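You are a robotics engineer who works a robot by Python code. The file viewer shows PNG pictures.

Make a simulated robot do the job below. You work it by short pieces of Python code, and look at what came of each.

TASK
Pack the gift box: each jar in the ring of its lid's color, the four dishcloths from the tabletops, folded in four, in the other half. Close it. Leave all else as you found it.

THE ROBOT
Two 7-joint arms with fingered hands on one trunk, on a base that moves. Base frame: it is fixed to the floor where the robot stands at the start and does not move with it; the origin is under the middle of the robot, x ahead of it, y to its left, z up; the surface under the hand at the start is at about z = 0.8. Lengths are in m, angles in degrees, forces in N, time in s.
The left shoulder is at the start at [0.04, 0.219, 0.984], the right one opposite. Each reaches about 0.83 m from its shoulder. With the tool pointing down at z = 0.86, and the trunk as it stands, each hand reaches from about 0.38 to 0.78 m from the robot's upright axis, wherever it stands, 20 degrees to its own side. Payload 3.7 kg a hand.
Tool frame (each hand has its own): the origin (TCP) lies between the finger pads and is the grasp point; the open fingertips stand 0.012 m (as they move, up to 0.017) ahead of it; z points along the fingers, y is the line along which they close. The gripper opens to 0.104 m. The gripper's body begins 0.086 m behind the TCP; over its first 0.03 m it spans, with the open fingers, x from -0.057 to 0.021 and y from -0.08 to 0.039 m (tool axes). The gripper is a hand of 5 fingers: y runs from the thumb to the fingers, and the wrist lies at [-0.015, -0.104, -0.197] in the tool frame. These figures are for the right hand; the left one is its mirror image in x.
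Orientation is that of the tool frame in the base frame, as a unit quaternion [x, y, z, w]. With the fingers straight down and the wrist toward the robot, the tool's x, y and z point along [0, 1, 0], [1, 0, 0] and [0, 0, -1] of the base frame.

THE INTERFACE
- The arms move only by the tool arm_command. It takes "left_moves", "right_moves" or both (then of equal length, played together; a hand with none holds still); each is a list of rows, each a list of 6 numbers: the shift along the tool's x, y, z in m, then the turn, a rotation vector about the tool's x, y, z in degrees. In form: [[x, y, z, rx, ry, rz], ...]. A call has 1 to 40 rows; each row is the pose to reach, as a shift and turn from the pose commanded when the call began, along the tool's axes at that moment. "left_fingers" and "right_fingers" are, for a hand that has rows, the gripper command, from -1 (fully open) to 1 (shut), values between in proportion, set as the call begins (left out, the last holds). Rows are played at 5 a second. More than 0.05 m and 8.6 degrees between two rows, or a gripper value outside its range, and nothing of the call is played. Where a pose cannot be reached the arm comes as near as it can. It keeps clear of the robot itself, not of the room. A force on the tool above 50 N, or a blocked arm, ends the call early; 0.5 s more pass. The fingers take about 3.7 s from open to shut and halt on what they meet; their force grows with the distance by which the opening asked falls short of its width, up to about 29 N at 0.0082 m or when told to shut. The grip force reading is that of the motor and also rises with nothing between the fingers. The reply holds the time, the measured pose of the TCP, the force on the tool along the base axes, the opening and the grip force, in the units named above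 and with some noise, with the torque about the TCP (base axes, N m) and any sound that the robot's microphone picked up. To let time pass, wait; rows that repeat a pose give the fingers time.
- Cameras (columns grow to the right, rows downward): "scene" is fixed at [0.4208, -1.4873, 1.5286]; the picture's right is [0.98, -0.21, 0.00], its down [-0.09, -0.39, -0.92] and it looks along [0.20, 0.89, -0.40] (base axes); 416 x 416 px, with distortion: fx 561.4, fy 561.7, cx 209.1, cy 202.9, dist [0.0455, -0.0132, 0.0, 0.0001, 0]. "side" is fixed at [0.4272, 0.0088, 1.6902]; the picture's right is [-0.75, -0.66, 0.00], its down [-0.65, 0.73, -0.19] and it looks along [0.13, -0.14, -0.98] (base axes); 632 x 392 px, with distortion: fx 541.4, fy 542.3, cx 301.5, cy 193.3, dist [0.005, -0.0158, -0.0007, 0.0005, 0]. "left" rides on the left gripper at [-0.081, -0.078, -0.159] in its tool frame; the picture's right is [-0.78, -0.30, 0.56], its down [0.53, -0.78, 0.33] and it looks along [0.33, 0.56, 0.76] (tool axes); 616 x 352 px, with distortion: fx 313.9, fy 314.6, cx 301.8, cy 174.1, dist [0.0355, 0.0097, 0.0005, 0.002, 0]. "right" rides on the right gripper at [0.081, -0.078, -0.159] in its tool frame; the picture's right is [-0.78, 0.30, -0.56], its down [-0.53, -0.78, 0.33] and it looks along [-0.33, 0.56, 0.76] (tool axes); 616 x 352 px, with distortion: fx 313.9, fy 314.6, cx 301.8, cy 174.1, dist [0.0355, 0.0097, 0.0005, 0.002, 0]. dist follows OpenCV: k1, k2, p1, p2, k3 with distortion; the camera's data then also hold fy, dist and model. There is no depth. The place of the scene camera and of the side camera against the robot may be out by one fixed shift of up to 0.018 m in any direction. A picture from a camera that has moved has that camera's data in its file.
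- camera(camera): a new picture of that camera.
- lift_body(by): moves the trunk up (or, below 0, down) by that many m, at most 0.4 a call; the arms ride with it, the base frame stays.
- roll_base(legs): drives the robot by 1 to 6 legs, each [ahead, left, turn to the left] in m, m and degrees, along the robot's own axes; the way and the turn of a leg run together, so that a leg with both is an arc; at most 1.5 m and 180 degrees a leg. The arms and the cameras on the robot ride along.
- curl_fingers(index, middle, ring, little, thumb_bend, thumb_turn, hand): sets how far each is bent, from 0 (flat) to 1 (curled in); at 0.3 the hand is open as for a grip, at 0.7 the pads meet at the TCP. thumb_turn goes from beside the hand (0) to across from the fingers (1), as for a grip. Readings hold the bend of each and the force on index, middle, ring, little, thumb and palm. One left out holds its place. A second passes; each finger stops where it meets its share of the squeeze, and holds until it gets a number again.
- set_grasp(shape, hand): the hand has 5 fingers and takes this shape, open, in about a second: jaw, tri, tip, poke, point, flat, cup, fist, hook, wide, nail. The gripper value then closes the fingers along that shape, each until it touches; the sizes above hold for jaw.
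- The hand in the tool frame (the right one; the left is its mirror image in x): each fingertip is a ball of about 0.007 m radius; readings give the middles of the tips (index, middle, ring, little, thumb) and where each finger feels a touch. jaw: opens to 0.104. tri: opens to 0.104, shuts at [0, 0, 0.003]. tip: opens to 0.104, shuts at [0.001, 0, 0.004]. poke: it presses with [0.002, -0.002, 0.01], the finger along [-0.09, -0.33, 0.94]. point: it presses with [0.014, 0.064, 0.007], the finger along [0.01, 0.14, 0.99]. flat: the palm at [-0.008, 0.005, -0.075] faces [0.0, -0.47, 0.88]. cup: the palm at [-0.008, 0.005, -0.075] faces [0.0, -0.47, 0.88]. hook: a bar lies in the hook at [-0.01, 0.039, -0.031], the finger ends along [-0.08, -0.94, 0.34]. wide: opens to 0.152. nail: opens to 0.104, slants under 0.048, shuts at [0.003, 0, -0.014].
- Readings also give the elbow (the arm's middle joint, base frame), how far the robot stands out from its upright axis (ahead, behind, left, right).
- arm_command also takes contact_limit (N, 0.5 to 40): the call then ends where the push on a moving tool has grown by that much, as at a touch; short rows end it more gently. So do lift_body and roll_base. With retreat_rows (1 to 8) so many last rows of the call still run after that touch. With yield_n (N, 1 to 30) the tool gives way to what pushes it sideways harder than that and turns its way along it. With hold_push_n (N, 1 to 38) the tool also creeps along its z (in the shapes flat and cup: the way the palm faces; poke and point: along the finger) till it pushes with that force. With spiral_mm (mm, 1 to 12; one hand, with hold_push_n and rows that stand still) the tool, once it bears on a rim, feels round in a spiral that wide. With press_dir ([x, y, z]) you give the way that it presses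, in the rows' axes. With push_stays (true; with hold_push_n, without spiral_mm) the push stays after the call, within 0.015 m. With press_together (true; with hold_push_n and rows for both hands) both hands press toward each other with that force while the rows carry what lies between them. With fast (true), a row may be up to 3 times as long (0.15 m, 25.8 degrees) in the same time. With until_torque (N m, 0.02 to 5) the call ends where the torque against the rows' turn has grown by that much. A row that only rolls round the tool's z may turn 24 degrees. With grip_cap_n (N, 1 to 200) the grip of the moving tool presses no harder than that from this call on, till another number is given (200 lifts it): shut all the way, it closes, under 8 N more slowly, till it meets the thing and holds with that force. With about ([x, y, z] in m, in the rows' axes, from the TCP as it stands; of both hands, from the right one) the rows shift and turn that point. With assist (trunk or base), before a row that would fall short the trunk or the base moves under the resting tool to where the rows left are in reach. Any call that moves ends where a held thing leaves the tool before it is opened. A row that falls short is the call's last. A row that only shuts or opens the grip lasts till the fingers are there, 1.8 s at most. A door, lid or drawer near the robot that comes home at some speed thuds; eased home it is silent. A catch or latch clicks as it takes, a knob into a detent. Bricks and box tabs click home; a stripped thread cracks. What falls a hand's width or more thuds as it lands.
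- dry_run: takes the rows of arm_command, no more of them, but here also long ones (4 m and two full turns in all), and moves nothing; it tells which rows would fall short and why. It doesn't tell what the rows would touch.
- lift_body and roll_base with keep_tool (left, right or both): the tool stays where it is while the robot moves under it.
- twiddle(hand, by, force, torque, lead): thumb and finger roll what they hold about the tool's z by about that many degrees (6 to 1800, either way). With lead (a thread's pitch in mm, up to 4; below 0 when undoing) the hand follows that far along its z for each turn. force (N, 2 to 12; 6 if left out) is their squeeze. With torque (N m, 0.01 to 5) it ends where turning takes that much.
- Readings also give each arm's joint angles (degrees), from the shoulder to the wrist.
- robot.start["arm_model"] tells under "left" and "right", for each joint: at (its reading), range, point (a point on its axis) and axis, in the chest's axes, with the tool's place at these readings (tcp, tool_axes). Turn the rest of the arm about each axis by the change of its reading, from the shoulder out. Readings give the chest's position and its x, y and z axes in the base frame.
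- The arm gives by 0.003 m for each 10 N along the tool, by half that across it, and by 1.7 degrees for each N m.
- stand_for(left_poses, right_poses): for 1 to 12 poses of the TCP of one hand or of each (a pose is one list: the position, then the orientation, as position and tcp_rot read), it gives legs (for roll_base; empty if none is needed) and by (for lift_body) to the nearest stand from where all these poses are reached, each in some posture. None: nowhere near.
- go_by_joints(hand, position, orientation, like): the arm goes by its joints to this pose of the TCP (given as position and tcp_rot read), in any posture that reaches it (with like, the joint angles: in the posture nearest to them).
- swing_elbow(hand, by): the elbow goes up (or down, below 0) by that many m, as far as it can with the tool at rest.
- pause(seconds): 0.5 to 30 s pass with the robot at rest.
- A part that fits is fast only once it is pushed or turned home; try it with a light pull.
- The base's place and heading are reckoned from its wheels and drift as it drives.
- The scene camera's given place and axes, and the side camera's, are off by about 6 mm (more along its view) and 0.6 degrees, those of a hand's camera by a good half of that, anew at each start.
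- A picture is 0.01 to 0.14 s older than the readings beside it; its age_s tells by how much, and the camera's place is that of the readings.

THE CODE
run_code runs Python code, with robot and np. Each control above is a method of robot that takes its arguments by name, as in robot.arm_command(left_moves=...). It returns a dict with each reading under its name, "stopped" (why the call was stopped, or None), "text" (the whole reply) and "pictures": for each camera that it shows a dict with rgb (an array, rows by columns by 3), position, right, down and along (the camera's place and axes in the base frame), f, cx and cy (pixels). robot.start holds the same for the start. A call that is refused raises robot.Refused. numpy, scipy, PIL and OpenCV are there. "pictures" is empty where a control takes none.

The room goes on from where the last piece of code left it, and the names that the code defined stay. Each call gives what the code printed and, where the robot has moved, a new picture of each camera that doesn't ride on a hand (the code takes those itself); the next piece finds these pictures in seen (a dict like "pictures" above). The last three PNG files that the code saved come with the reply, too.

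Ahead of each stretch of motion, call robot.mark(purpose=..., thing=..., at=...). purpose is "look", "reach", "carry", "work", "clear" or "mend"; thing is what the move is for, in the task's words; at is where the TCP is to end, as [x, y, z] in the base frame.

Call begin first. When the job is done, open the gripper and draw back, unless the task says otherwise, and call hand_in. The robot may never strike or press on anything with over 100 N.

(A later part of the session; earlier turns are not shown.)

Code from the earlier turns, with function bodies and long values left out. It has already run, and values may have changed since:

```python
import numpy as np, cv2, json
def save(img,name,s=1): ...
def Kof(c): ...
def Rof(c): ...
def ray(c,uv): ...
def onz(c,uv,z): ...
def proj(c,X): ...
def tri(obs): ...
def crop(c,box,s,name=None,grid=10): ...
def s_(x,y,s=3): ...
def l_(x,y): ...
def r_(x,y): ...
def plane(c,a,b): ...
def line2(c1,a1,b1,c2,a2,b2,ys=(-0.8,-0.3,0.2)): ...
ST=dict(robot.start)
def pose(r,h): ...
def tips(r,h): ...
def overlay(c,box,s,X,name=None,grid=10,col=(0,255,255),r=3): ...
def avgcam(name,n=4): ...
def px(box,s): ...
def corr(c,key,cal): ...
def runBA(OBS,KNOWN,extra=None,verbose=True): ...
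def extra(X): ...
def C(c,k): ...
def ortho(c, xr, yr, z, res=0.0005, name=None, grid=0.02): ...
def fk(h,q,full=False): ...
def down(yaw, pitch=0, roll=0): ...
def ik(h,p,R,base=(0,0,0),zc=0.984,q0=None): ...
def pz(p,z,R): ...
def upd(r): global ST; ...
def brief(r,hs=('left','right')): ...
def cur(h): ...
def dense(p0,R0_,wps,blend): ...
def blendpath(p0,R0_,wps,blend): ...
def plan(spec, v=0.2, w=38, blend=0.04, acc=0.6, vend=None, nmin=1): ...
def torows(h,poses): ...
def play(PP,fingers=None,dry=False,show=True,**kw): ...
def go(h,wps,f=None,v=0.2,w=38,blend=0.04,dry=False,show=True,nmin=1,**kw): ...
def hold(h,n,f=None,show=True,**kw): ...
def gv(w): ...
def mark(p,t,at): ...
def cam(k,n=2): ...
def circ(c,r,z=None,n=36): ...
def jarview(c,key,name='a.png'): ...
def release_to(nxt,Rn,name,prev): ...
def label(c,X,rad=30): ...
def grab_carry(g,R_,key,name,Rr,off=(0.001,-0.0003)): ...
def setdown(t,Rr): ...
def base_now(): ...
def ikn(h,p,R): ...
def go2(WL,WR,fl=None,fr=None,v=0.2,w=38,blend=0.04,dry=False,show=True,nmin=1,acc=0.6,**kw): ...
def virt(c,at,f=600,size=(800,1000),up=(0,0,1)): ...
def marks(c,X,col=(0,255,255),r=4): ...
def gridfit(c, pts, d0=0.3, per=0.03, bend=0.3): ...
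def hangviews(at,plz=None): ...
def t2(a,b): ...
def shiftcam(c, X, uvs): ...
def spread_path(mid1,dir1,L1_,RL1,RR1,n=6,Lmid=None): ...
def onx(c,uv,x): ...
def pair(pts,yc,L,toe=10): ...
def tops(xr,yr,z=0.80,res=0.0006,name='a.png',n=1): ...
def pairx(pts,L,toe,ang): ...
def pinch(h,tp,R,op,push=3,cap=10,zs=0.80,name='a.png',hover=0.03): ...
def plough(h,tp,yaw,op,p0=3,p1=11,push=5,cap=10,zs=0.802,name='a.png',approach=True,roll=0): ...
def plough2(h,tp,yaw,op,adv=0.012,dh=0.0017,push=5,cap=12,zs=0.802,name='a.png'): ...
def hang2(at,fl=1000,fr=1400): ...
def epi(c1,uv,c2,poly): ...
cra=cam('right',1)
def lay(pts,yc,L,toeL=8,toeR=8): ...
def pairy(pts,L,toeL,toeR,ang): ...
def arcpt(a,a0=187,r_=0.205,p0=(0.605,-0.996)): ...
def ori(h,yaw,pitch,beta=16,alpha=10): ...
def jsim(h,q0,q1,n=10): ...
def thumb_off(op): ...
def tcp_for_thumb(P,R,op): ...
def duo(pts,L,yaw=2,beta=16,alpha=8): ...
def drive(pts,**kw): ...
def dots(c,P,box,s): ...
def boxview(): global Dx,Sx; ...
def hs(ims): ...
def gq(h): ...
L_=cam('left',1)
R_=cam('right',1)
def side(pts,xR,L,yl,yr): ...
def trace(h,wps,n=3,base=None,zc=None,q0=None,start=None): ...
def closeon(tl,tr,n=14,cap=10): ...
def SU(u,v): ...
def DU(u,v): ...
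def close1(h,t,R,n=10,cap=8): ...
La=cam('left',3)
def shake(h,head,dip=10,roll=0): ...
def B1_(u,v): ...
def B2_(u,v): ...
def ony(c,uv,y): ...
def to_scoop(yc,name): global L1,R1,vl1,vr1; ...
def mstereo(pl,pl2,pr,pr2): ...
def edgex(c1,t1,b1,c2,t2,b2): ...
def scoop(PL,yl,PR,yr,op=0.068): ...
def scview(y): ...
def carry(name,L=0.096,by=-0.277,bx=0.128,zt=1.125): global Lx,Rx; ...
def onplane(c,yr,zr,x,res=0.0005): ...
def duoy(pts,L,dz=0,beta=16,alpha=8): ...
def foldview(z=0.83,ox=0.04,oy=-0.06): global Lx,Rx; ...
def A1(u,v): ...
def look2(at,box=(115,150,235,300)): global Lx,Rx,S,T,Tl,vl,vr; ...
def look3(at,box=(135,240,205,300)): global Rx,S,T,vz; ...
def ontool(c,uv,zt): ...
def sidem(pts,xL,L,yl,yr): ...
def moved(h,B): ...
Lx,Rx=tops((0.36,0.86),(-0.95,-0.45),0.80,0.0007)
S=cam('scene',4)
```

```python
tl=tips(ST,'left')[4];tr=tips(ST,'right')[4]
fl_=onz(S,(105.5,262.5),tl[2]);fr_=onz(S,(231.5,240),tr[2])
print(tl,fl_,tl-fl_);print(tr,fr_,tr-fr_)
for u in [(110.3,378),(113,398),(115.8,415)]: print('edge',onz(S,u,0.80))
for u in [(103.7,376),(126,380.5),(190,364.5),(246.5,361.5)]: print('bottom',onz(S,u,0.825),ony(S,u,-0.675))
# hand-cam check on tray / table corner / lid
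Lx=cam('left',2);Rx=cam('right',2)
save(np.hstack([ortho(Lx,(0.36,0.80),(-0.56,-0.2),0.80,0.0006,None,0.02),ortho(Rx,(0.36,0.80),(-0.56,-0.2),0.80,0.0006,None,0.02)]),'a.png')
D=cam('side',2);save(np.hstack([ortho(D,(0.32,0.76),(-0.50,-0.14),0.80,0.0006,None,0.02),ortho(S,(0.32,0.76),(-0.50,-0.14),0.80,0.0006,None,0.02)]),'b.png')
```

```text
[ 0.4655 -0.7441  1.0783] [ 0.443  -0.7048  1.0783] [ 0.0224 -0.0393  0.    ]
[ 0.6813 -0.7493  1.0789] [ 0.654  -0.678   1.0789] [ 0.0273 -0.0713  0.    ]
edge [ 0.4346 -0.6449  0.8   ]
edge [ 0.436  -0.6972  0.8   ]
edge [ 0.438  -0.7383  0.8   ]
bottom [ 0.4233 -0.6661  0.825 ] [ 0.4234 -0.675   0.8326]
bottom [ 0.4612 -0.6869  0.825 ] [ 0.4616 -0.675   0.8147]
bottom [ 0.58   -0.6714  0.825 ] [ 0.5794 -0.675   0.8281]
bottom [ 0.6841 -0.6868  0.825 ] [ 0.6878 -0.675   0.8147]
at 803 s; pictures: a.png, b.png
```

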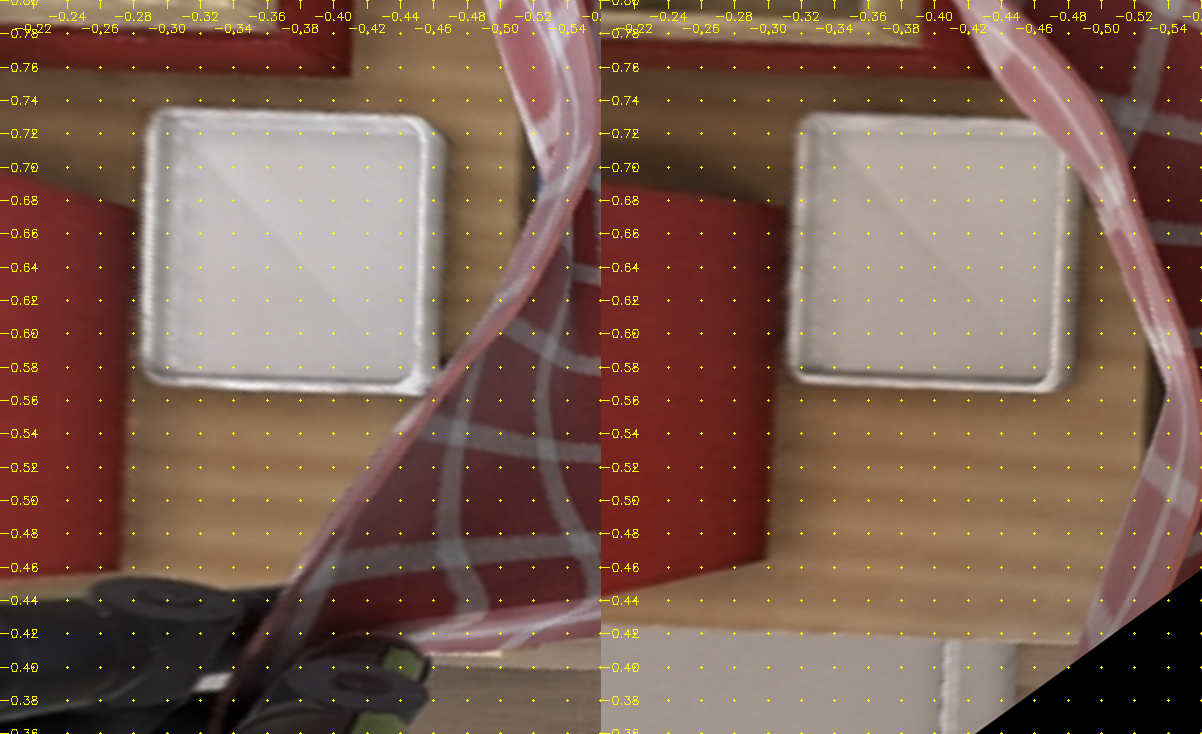

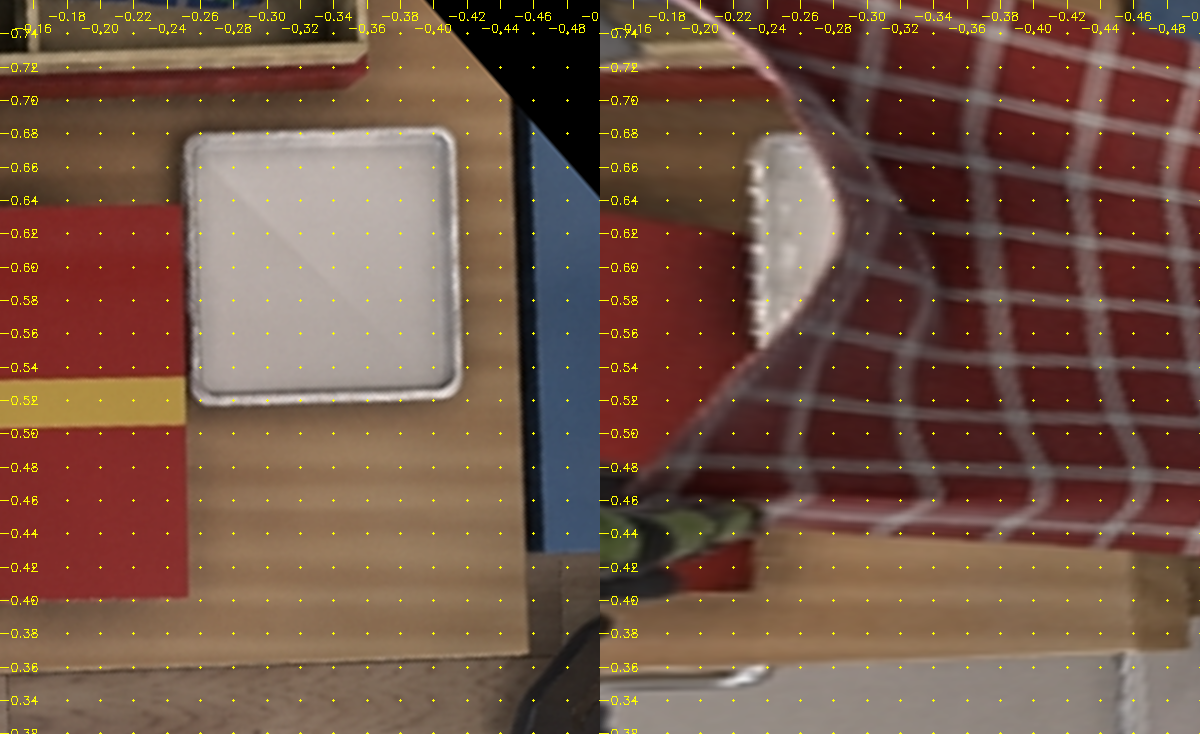

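```python
def sidem(pts,xL,L,yl,yr,rot=-1.7,y0=-0.75):
    WL=[];WR=[];a=np.radians(rot);u=np.array([np.cos(a),np.sin(a),0]);v=np.array([-np.sin(a),np.cos(a),0])
    for y,z,pn,pf in pts:
        p=np.array([xL,y0,z])+v*(y-y0)
        WL.append((p,down(yl,pn)));WR.append((p+u*L,down(yr,pf)))
    return WL,WR
pts=[(-0.706,1.085,22,31),(-0.692,1.07,22,32),(-0.712,1.047,20,31),(-0.767,0.997,16,26),(-0.827,0.947,10,16),(-0.887,0.902,4,6)]
WL,WR=sidem(pts,0.433,0.226,68,90)
trace('left',WL,4);trace('right',WR,4)
d=go2(WL,WR,v=0.12,blend=0.02,dry=True)
assert 'every row' in d['text']
mark('work','red dishcloth',WL[-1][0])
r=go2(WL,WR,v=0.12,blend=0.02)
print(gq('left'),gq('right'))
Lx,Rx=tops((0.38,0.76),(-0.92,-0.60),0.80,0.0005)
save(np.vstack([Lx['rgb'],Rx['rgb']]),'b.png',1.6)
S=cam('scene');save(S['rgb'],'c.png',2.2)
```

```text
left [ 0.434 -0.706  1.085] [ 136.   13. -119.  113.   71.  -84.  117.] 0 [ 0.12 -0.73  1.35]
left [ 0.435 -0.692  1.07 ] [ 134.   14. -121.  113.   68.  -82.  118.] 0 [ 0.12 -0.73  1.34]
left [ 0.434 -0.712  1.047] [ 133.   11. -121.  114.   69.  -82.  122.] 0 [ 0.13 -0.73  1.34]
left [ 0.432 -0.767  0.997] [ 128.    4. -119.  116.   72.  -84.  131.] 0 [ 0.18 -0.75  1.32]
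left [ 0.431 -0.827  0.947] [ 123.   -3. -117.  116.   75.  -85.  138.] 0 [ 0.22 -0.76  1.29]
left [ 0.429 -0.887  0.902] [ 117.  -11. -116.  113.   77.  -85.  144.] 0 [ 0.25 -0.78  1.26]
right [ 0.66  -0.713  1.085] [ 108.   42. -106.   83.  -66.   21.  169.] 0 [ 0.64 -1.19  1.2 ]
right [ 0.661 -0.699  1.07 ] [ 106.   41. -106.   81.  -66.   18.  168.] 0 [ 0.64 -1.18  1.19]
right [ 0.66  -0.719  1.047] [ 106.   44. -109.   86.  -67.   16.  169.] 0 [ 0.64 -1.2   1.19]
right [ 0.658 -0.774  0.997] [ 109.   50. -118.   95.  -68.   13.  169.] 0 [ 0.64 -1.24  1.19]
right [ 0.657 -0.834  0.947] [ 116.   53. -131.  100.  -68.   16.  169.] 0 [ 0.64 -1.26  1.21]
right [ 0.655 -0.894  0.902] [ 122.   55. -142.  105.  -69.   19.  169.] 0 [ 0.63 -1.28  1.22]
15 every row is in reach
left fingertips at the last pose, as now bent (base frame): [[0.436, -0.885, 0.897], [0.418, -0.883, 0.898], [0.403, -0.876, 0.902], [0.39, -0.871, 0.914], [0.426, -0.894, 0.899]]
right fingertips at the last pose, as now bent (base frame): [[0.647, -0.889, 0.899], [0.665, -0.89, 0.899], [0.682, -0.894, 0.902], [0.696, -0.892, 0.914], [0.656, -0.898, 0.899]]
t 806.8 stopped: None base [0.1389, -1.1124, 47.2] chest z 1.1304
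  left [ 0.4288 -0.8866  0.9015] yaw 67.8 z [ 0.02  0.07 -1.  ] F [1.4, -1.7, -1.1] w 0.0 gf 8.0 [0.0, 0.0, 0.0, 0.0, 0.0, 0.0] 
     q [101.6, -4.8, -105.6, 113.5, 66.9, -101.3, 138.5] elb [0.2478, -0.741, 1.1891]
  right [ 0.6544 -0.8925  0.9025] yaw 89.8 z [ 0.   0.1 -1. ] F [0.1, 0.1, -0.4] w 0.0 gf 8.3 [0.0, 0.0, 0.0, 0.1, 0.0, 0.0] 
     q [118.7, 56.8, -136.2, 104.9, -75.2, 23.0, 173.7] elb [0.6329, -1.2838, 1.207]
  >> left joints allow a turn about the tool's z of: [100.0, -40.0]
  >> right joints allow a turn about the tool's z of: [0.0, -340.0]
  >> stops so far: 1
{'dy': 0.0095, 'splay': 0.0162, 'di': 0.013, 'dm': 0.0126, 'gf': 8.0} {'dy': 0.0089, 'splay': 0.0171, 'di': 0.0135, 'dm': 0.0114, 'gf': 8.3}
at 807 s; pictures: scene, side, a.png, b.png, c.png
```

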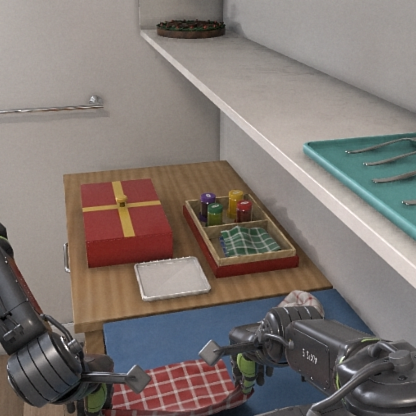

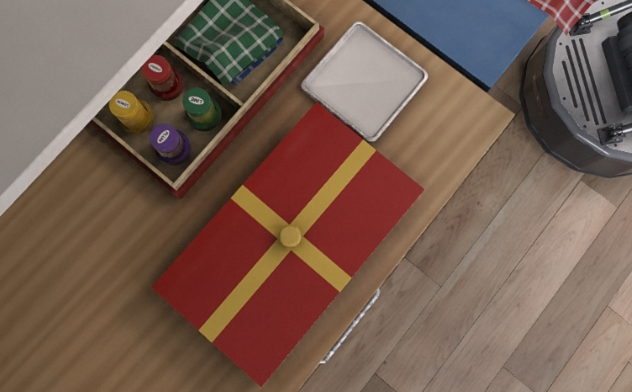

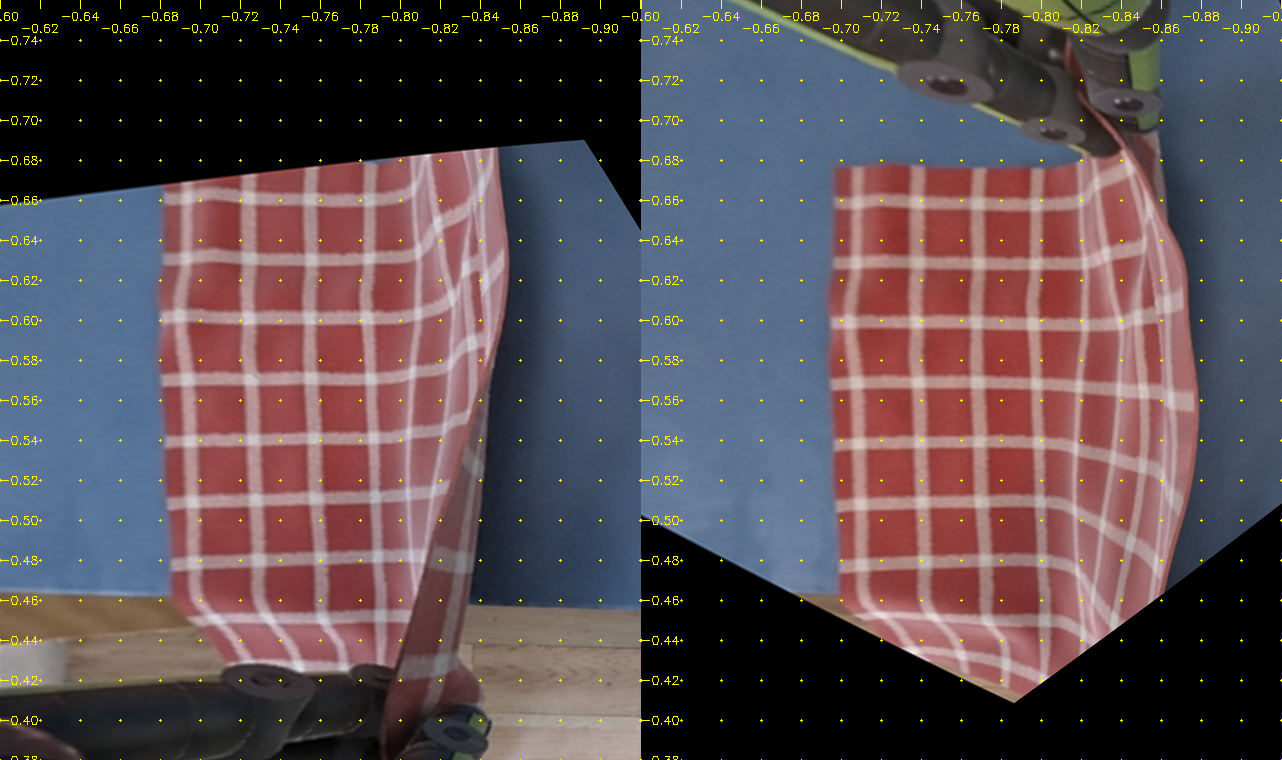

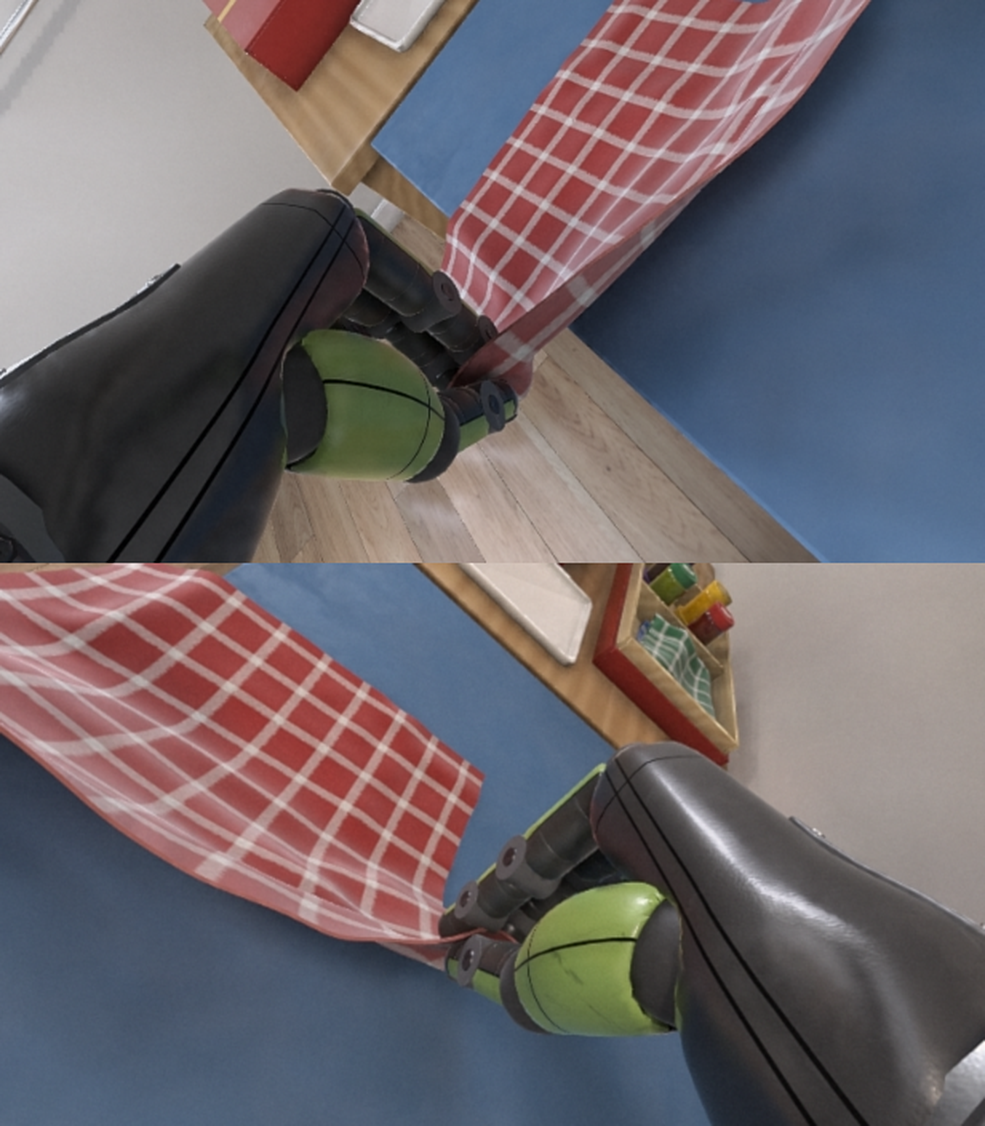

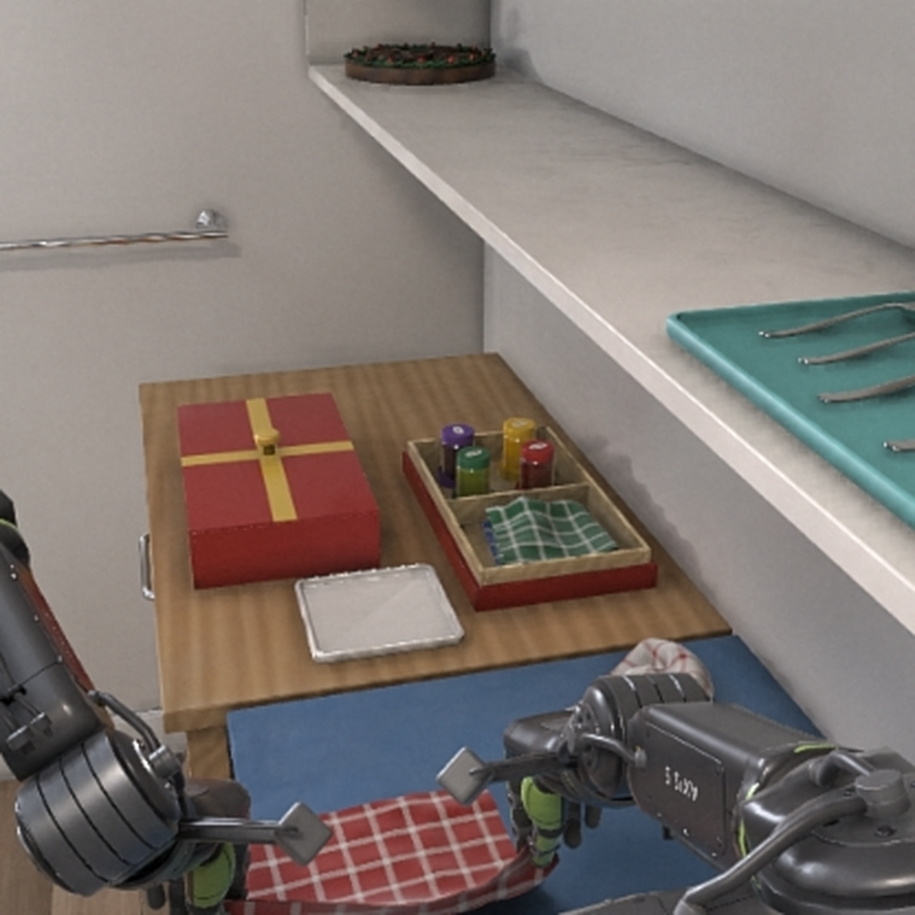

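```python
cl,cr=-0.820,-0.830
arc=[(-0.035,0.912,3,4),(0.0,0.915,1,2),(0.05,0.904,-2,-1),(0.09,0.872,-4,-4),(0.109,0.842,-6,-7),(0.113,0.823,-6,-8)]
WL=[((0.4285,cl+d,z),down(70,pn)) for d,z,pn,pf in arc]
WR=[((0.655+0.002*min(1,(i+1)/3),cr+d,z),down(94,pf)) for i,(d,z,pn,pf) in enumerate(arc)]
trace('left',WL,4);trace('right',WR,4)
d=go2(WL,WR,v=0.10,blend=0.02,dry=True)
assert 'every row' in d['text']
mark('work','red dishcloth',WL[-1][0])
r=go2(WL,WR,v=0.10,blend=0.02)
print(gq('left'),gq('right'))
Lx,Rx=tops((0.38,0.76),(-0.92,-0.60),0.805,0.0005)
save(np.vstack([Lx['rgb'],Rx['rgb']]),'b.png',1.6)
S=cam('scene');save(crop(S,(60,300,290,416),6,None,10),'c.png')
```

```text
left [ 0.428 -0.855  0.912] [ 103.    0. -106.  113.   68.  -99.  135.] 0 [ 0.23 -0.72  1.2 ]
left [ 0.428 -0.82   0.915] [ 104.    7. -106.  113.   67.  -95.  129.] 0 [ 0.2 -0.7  1.2]
left [ 0.428 -0.77   0.904] [ 103.   14. -108.  110.   66.  -89.  121.] 0 [ 0.17 -0.67  1.19]
left [ 0.428 -0.73   0.872] [ 100.   18. -111.  105.   63.  -82.  115.] 0 [ 0.15 -0.66  1.17]
left [ 0.428 -0.711  0.842] [  96.   20. -113.  101.   61.  -78.  112.] 0 [ 0.15 -0.65  1.16]
left [ 0.428 -0.707  0.823] [  94.   20. -114.  100.   59.  -77.  112.] 0 [ 0.15 -0.65  1.14]
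right [ 0.656 -0.865  0.912] [ 115.   52. -131.   98.  -65.   28.  163.] 0 [ 0.64 -1.25  1.21]
right [ 0.656 -0.83   0.915] [ 113.   44. -129.   91.  -62.   30.  163.] 0 [ 0.64 -1.21  1.21]
right [ 0.657 -0.78   0.904] [ 107.   34. -125.   78.  -58.   34.  162.] 0 [ 0.63 -1.15  1.2 ]
right [ 0.657 -0.74   0.872] [ 100.   25. -123.   65.  -55.   37.  159.] 0 [ 0.61 -1.1   1.17]
right [ 0.657 -0.721  0.842] [  95.   18. -122.   54.  -54.   41.  155.] 0 [ 0.6  -1.06  1.15]
right [ 0.657 -0.717  0.823] [  92.   16. -122.   49.  -54.   42.  154.] 0 [ 0.59 -1.05  1.13]
12 every row is in reach
left fingertips at the last pose, as now bent (base frame): [[0.435, -0.705, 0.818], [0.417, -0.704, 0.819], [0.402, -0.697, 0.823], [0.389, -0.69, 0.835], [0.425, -0.714, 0.821]]
right fingertips at the last pose, as now bent (base frame): [[0.649, -0.713, 0.819], [0.667, -0.714, 0.819], [0.684, -0.715, 0.824], [0.698, -0.709, 0.835], [0.658, -0.722, 0.821]]
t 810.6 stopped: None base [0.1389, -1.1124, 47.2] chest z 1.1301
  left [ 0.428  -0.7063  0.8231] yaw 70.1 z [-0.04 -0.1  -0.99] F [1.8, -1.8, -1.0] w 0.0 gf 8.1 [0.1, 0.0, 0.0, 0.1, 0.1, 0.1] 
     q [91.1, 20.8, -109.8, 100.6, 56.5, -79.8, 110.8] elb [0.14, -0.65, 1.13]
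  right [ 0.6562 -0.7155  0.8239] yaw 94.1 z [ 0.01 -0.14 -0.99] F [-0.4, 0.5, 0.0] w 0.0 gf 7.8 [0.0, 0.0, 0.1, 0.0, 0.0, 0.1] 
     q [92.7, 16.6, -121.1, 50.5, -54.8, 41.6, 154.8] elb [0.5919, -1.056, 1.1348]
  >> left joints allow a turn about the tool's z of: [70.0, -110.0]
  >> right joints allow a turn about the tool's z of: [10.0, -20.0]
  >> stops so far: 1
{'dy': 0.0095, 'splay': 0.0162, 'di': 0.013, 'dm': 0.0126, 'gf': 8.1} {'dy': 0.008, 'splay': 0.0174, 'di': 0.0117, 'dm': 0.0121, 'gf': 7.8}
at 811 s; pictures: scene, side, a.png, b.png, c.png
```

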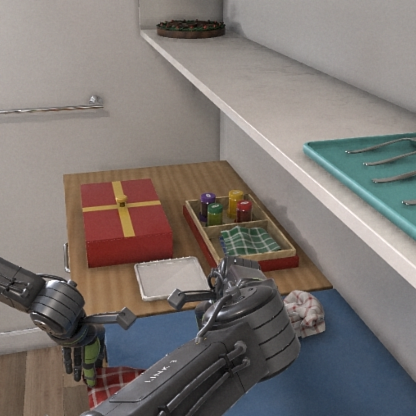

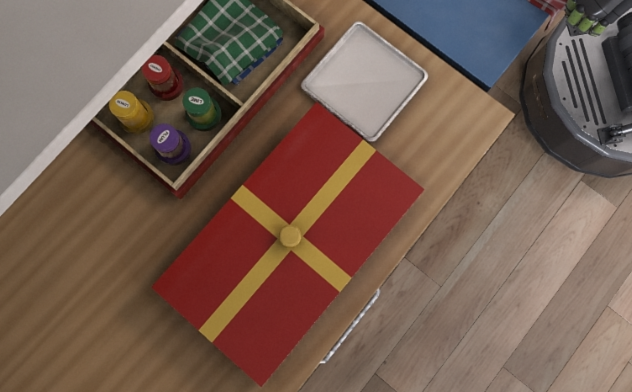

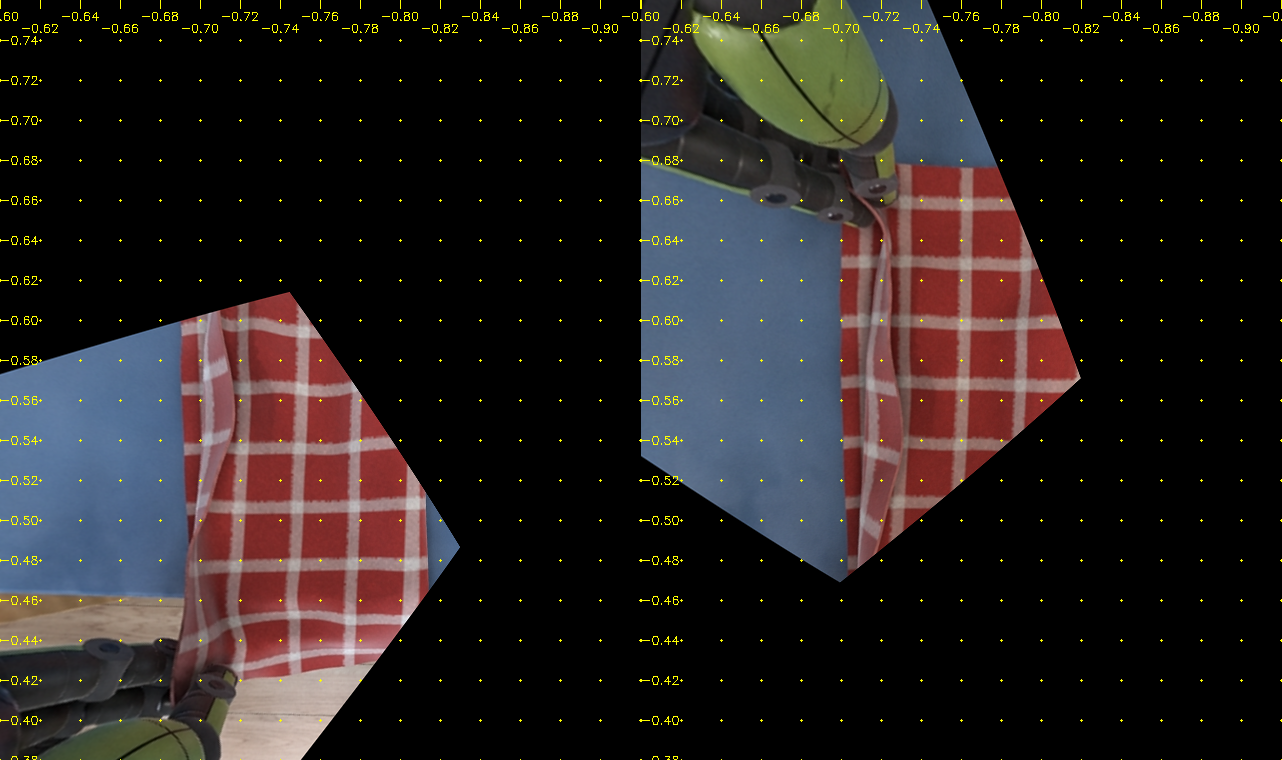

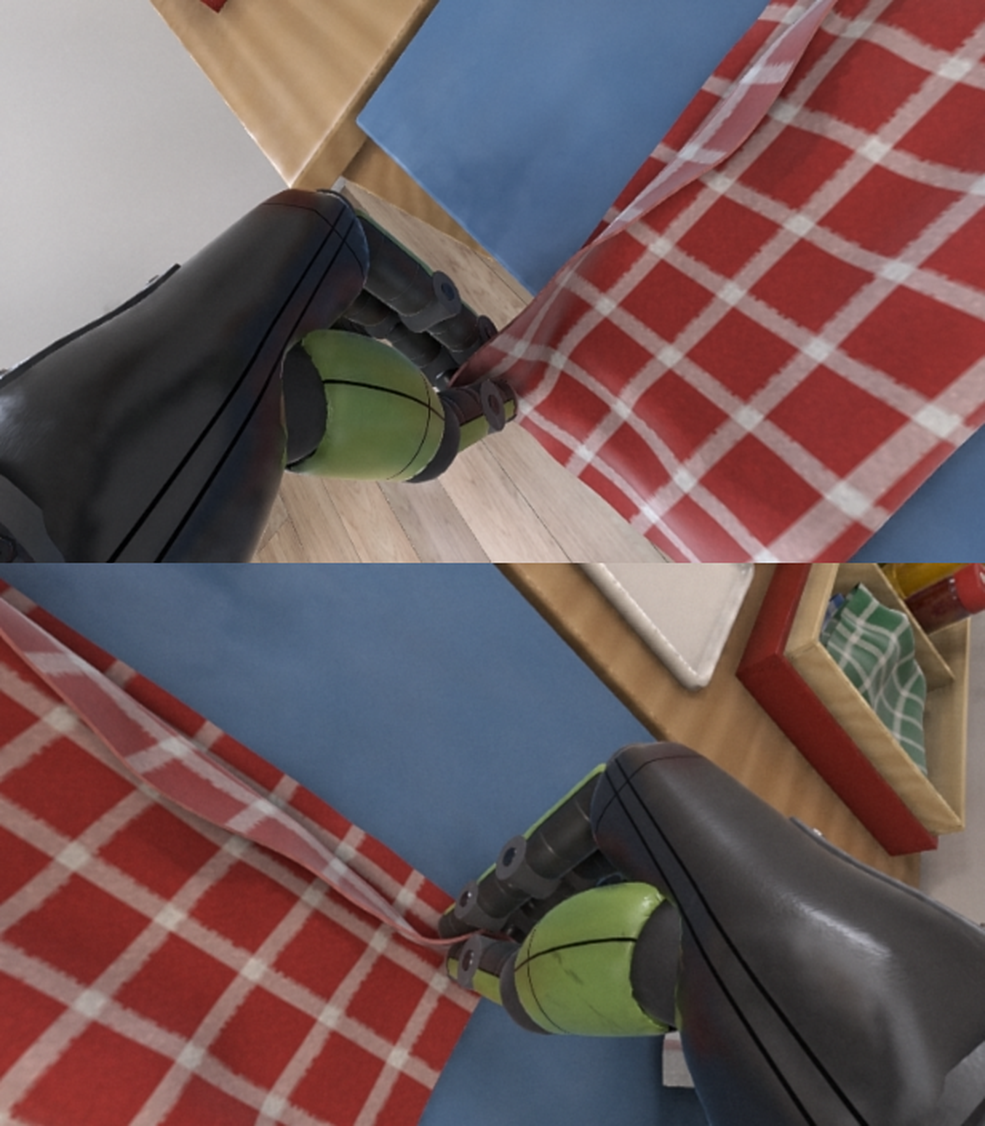

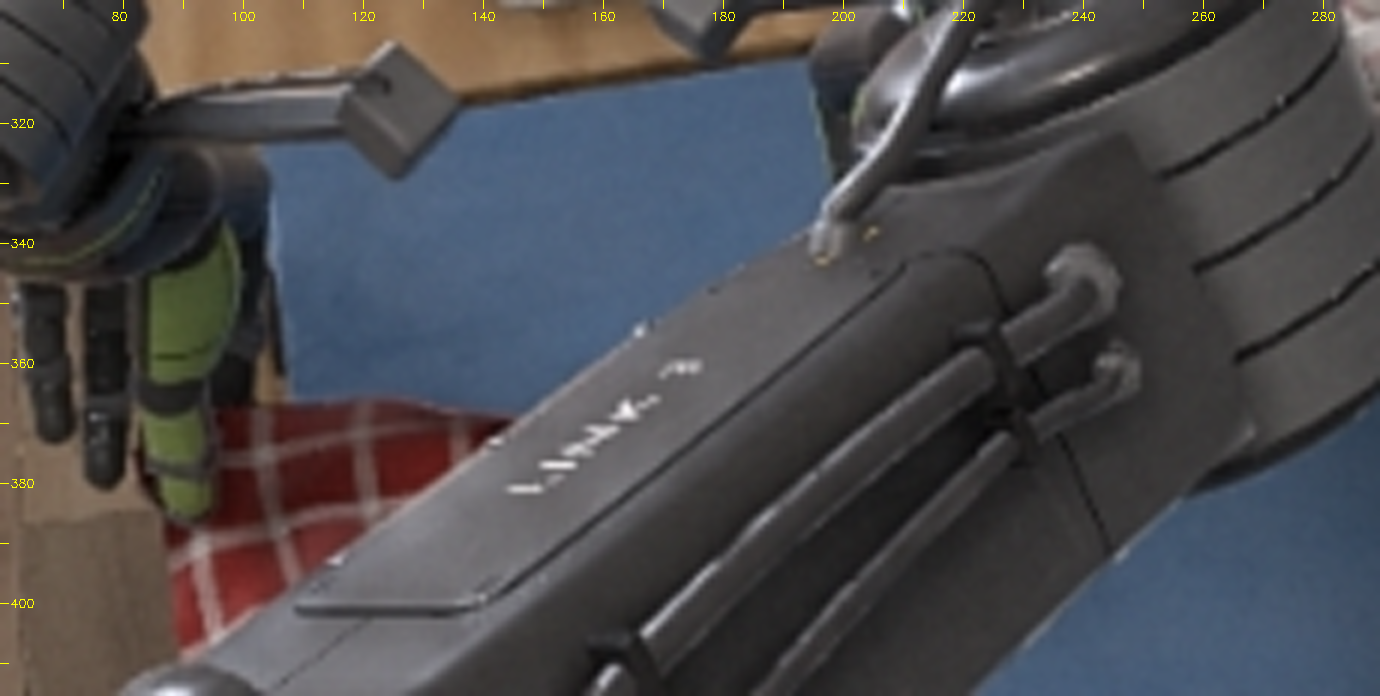

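```python
WL=[((0.427,-0.716,0.845),down(70,-8)),((0.426,-0.730,0.848),down(70,-10)),((0.426,-0.722,0.825),down(70,-12))]
WR=[((0.657,-0.725,0.845),down(94,-9)),((0.658,-0.739,0.848),down(94,-11)),((0.658,-0.730,0.825),down(94,-12))]
d=go2(WL,WR,v=0.06,blend=0.01,dry=True)
assert 'every row' in d['text']
r=go2(WL,WR,v=0.06,blend=0.01)
print(gq('left'),gq('right'))
Lx,Rx=tops((0.38,0.72),(-0.88,-0.64),0.805,0.0004)
save(np.vstack([Lx['rgb'],Rx['rgb']]),'b.png',1.6)
```

```text
5 every row is in reach
left fingertips at the last pose, as now bent (base frame): [[0.432, -0.721, 0.819], [0.415, -0.72, 0.821], [0.399, -0.712, 0.825], [0.387, -0.704, 0.837], [0.423, -0.73, 0.824]]
right fingertips at the last pose, as now bent (base frame): [[0.65, -0.726, 0.821], [0.668, -0.726, 0.821], [0.685, -0.728, 0.826], [0.699, -0.722, 0.837], [0.659, -0.734, 0.824]]
t 812.2 stopped: None base [0.1389, -1.1124, 47.2] chest z 1.1303
  left [ 0.426  -0.7216  0.825 ] yaw 70.2 z [-0.07 -0.2  -0.98] F [1.7, -2.1, -1.2] w 0.0 gf 8.1 [0.0, 0.1, 0.1, 0.0, 0.0, 0.1] 
     q [90.9, 21.1, -107.8, 99.3, 63.0, -78.8, 107.4] elb [0.139, -0.649, 1.1301]
  right [ 0.6568 -0.729   0.8259] yaw 94.1 z [ 0.02 -0.2  -0.98] F [0.2, 0.2, -0.7] w 0.0 gf 8.1 [0.0, 0.0, 0.1, 0.0, 0.0, 0.0] 
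     q [94.0, 16.4, -122.8, 51.1, -55.3, 44.8, 156.3] elb [0.5912, -1.056, 1.1421]
  >> left joints allow a turn about the tool's z of: [180.0, -110.0]
  >> right joints allow a turn about the tool's z of: [10.0, -20.0]
  >> stops so far: 1
{'dy': 0.0095, 'splay': 0.0162, 'di': 0.013, 'dm': 0.0126, 'gf': 8.1} {'dy': 0.008, 'splay': 0.0174, 'di': 0.0117, 'dm': 0.0121, 'gf': 8.1}
at 812 s; pictures: scene, side, a.png, b.png
```

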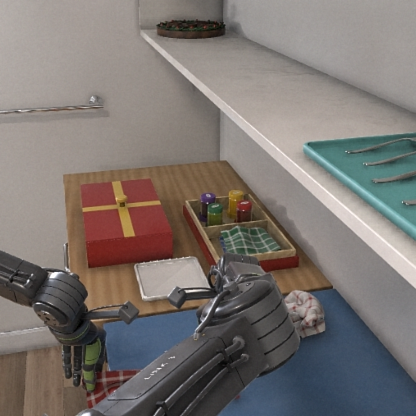

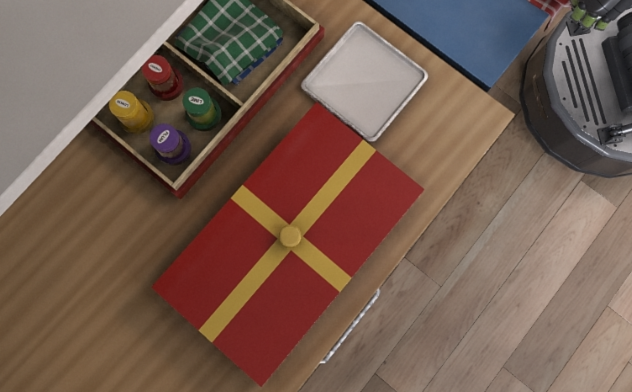

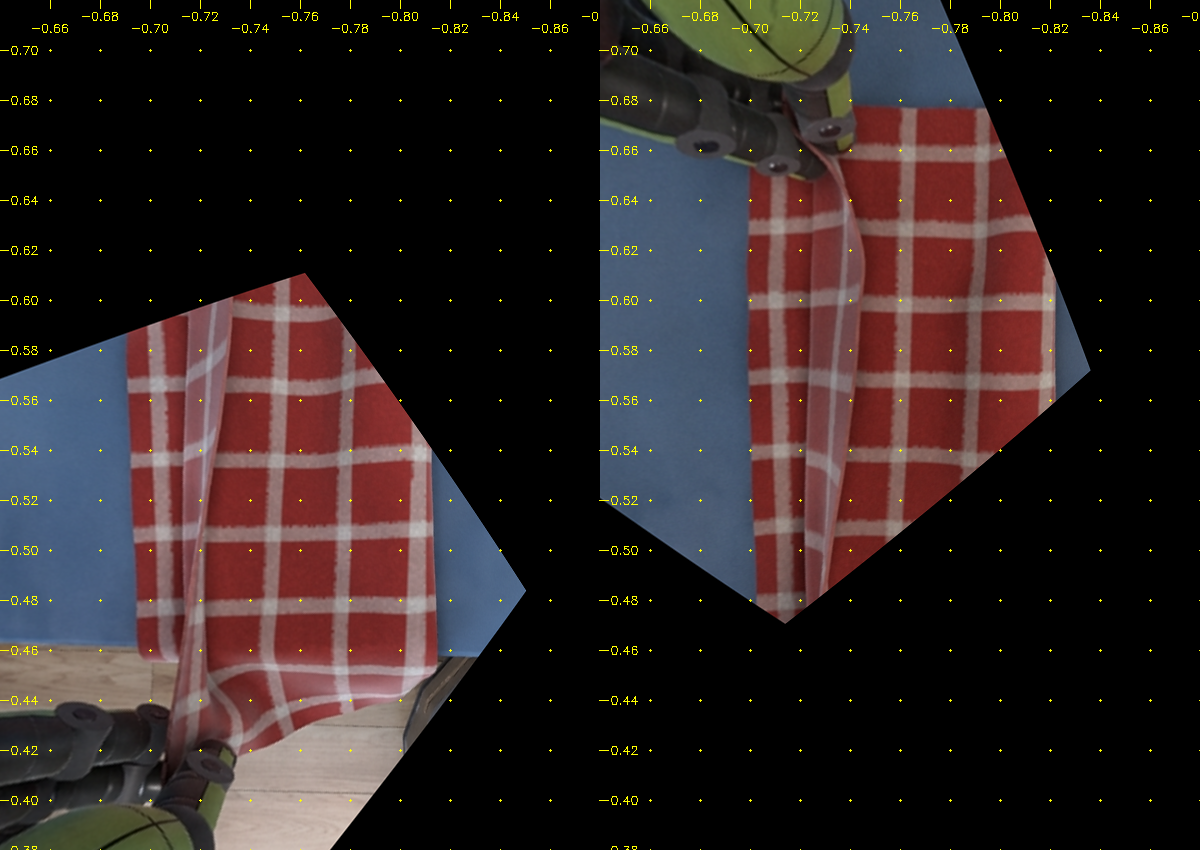

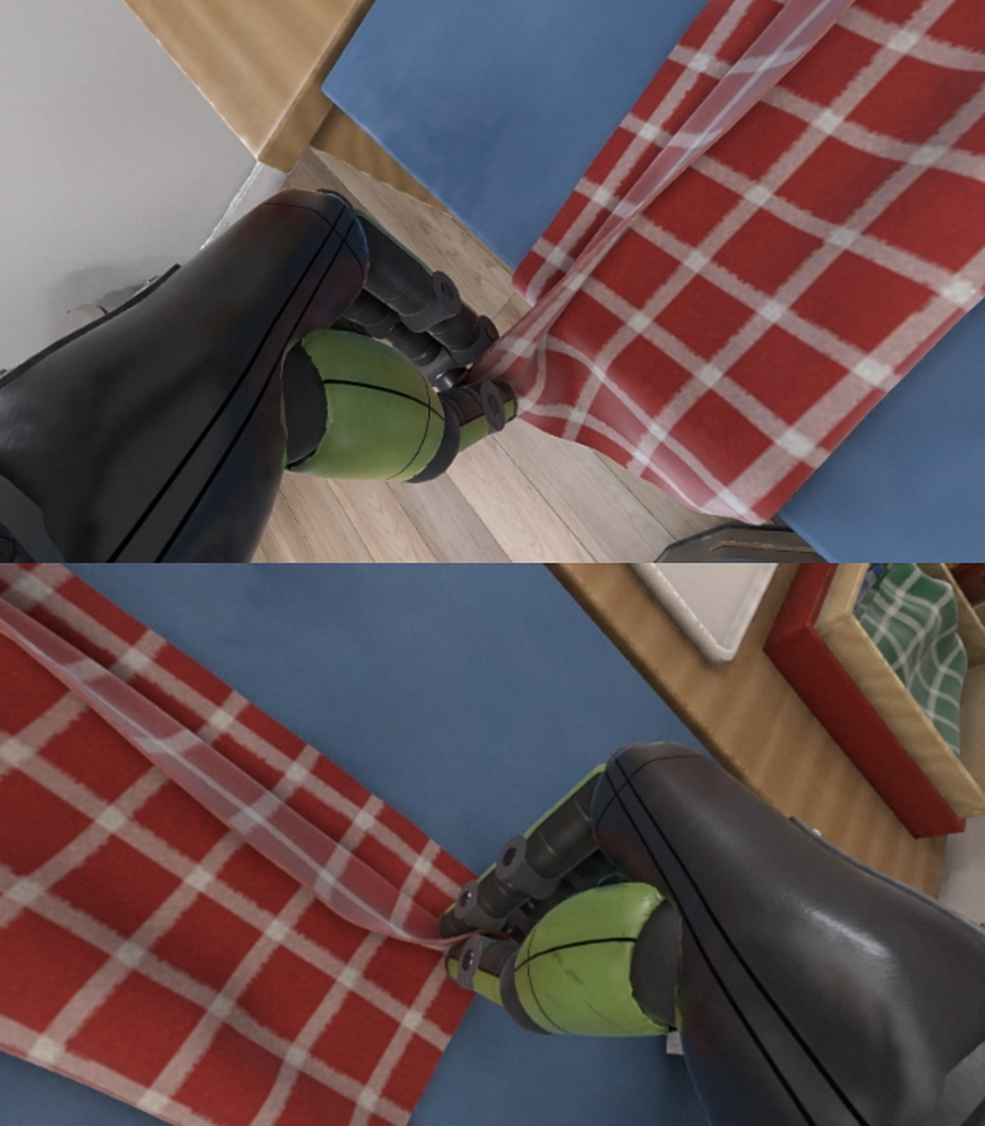

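```python
cl,cr=-0.821,-0.829
arc=[(0.085,0.865,-8,-8),(0.045,0.900,-4,-4),(-0.025,0.908,0,0),(0.0,0.912,-2,-2),(0.045,0.902,-6,-6),(0.081,0.873,-10,-10),(0.097,0.845,-12,-12),(0.103,0.823,-12,-12)]
WL=[((0.4255,cl+d,z),down(72,pn)) for d,z,pn,pf in arc]
WR=[((0.658,cr+d,z),down(95,pf)) for i,(d,z,pn,pf) in enumerate(arc)]
d=go2(WL,WR,v=0.10,blend=0.012,dry=True)
assert 'every row' in d['text']
mark('mend','red dishcloth',WL[-1][0])
r=go2(WL,WR,v=0.10,blend=0.012)
print(gq('left'),gq('right'))
Lx,Rx=tops((0.38,0.72),(-0.88,-0.64),0.805,0.0004)
save(np.vstack([Lx['rgb'],Rx['rgb']]),'b.png',1.6)
```

```text
17 every row is in reach
left fingertips at the last pose, as now bent (base frame): [[0.432, -0.717, 0.817], [0.414, -0.716, 0.819], [0.398, -0.709, 0.823], [0.386, -0.702, 0.835], [0.422, -0.726, 0.822]]
right fingertips at the last pose, as now bent (base frame): [[0.65, -0.723, 0.819], [0.668, -0.722, 0.819], [0.685, -0.724, 0.824], [0.699, -0.717, 0.835], [0.66, -0.73, 0.822]]
t 817.5 stopped: None base [0.1389, -1.1124, 47.2] chest z 1.1302
  left [ 0.4249 -0.7173  0.8227] yaw 72.2 z [-0.06 -0.2  -0.98] F [1.8, -2.2, -1.4] w 0.0 gf 8.2 [0.1, 0.1, 0.0, 0.0, 0.0, 0.1] 
     q [89.9, 21.4, -106.9, 98.8, 62.2, -79.9, 108.5] elb [0.1369, -0.6479, 1.1239]
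  right [ 0.6572 -0.7248  0.8233] yaw 95.1 z [ 0.02 -0.21 -0.98] F [-0.2, 0.4, 1.1] w 0.0 gf 7.6 [0.0, 0.0, 0.0, 0.1, 0.0, 0.1] 
     q [92.8, 15.3, -121.6, 48.3, -54.9, 46.1, 154.0] elb [0.588, -1.0499, 1.1361]
  >> left joints allow a turn about the tool's z of: [180.0, -110.0]
  >> right joints allow a turn about the tool's z of: [10.0, -20.0]
  >> stops so far: 1
{'dy': 0.0095, 'splay': 0.0162, 'di': 0.013, 'dm': 0.0126, 'gf': 8.2} {'dy': 0.008, 'splay': 0.0174, 'di': 0.0117, 'dm': 0.0121, 'gf': 7.6}
at 818 s; pictures: scene, side, a.png, b.png
```

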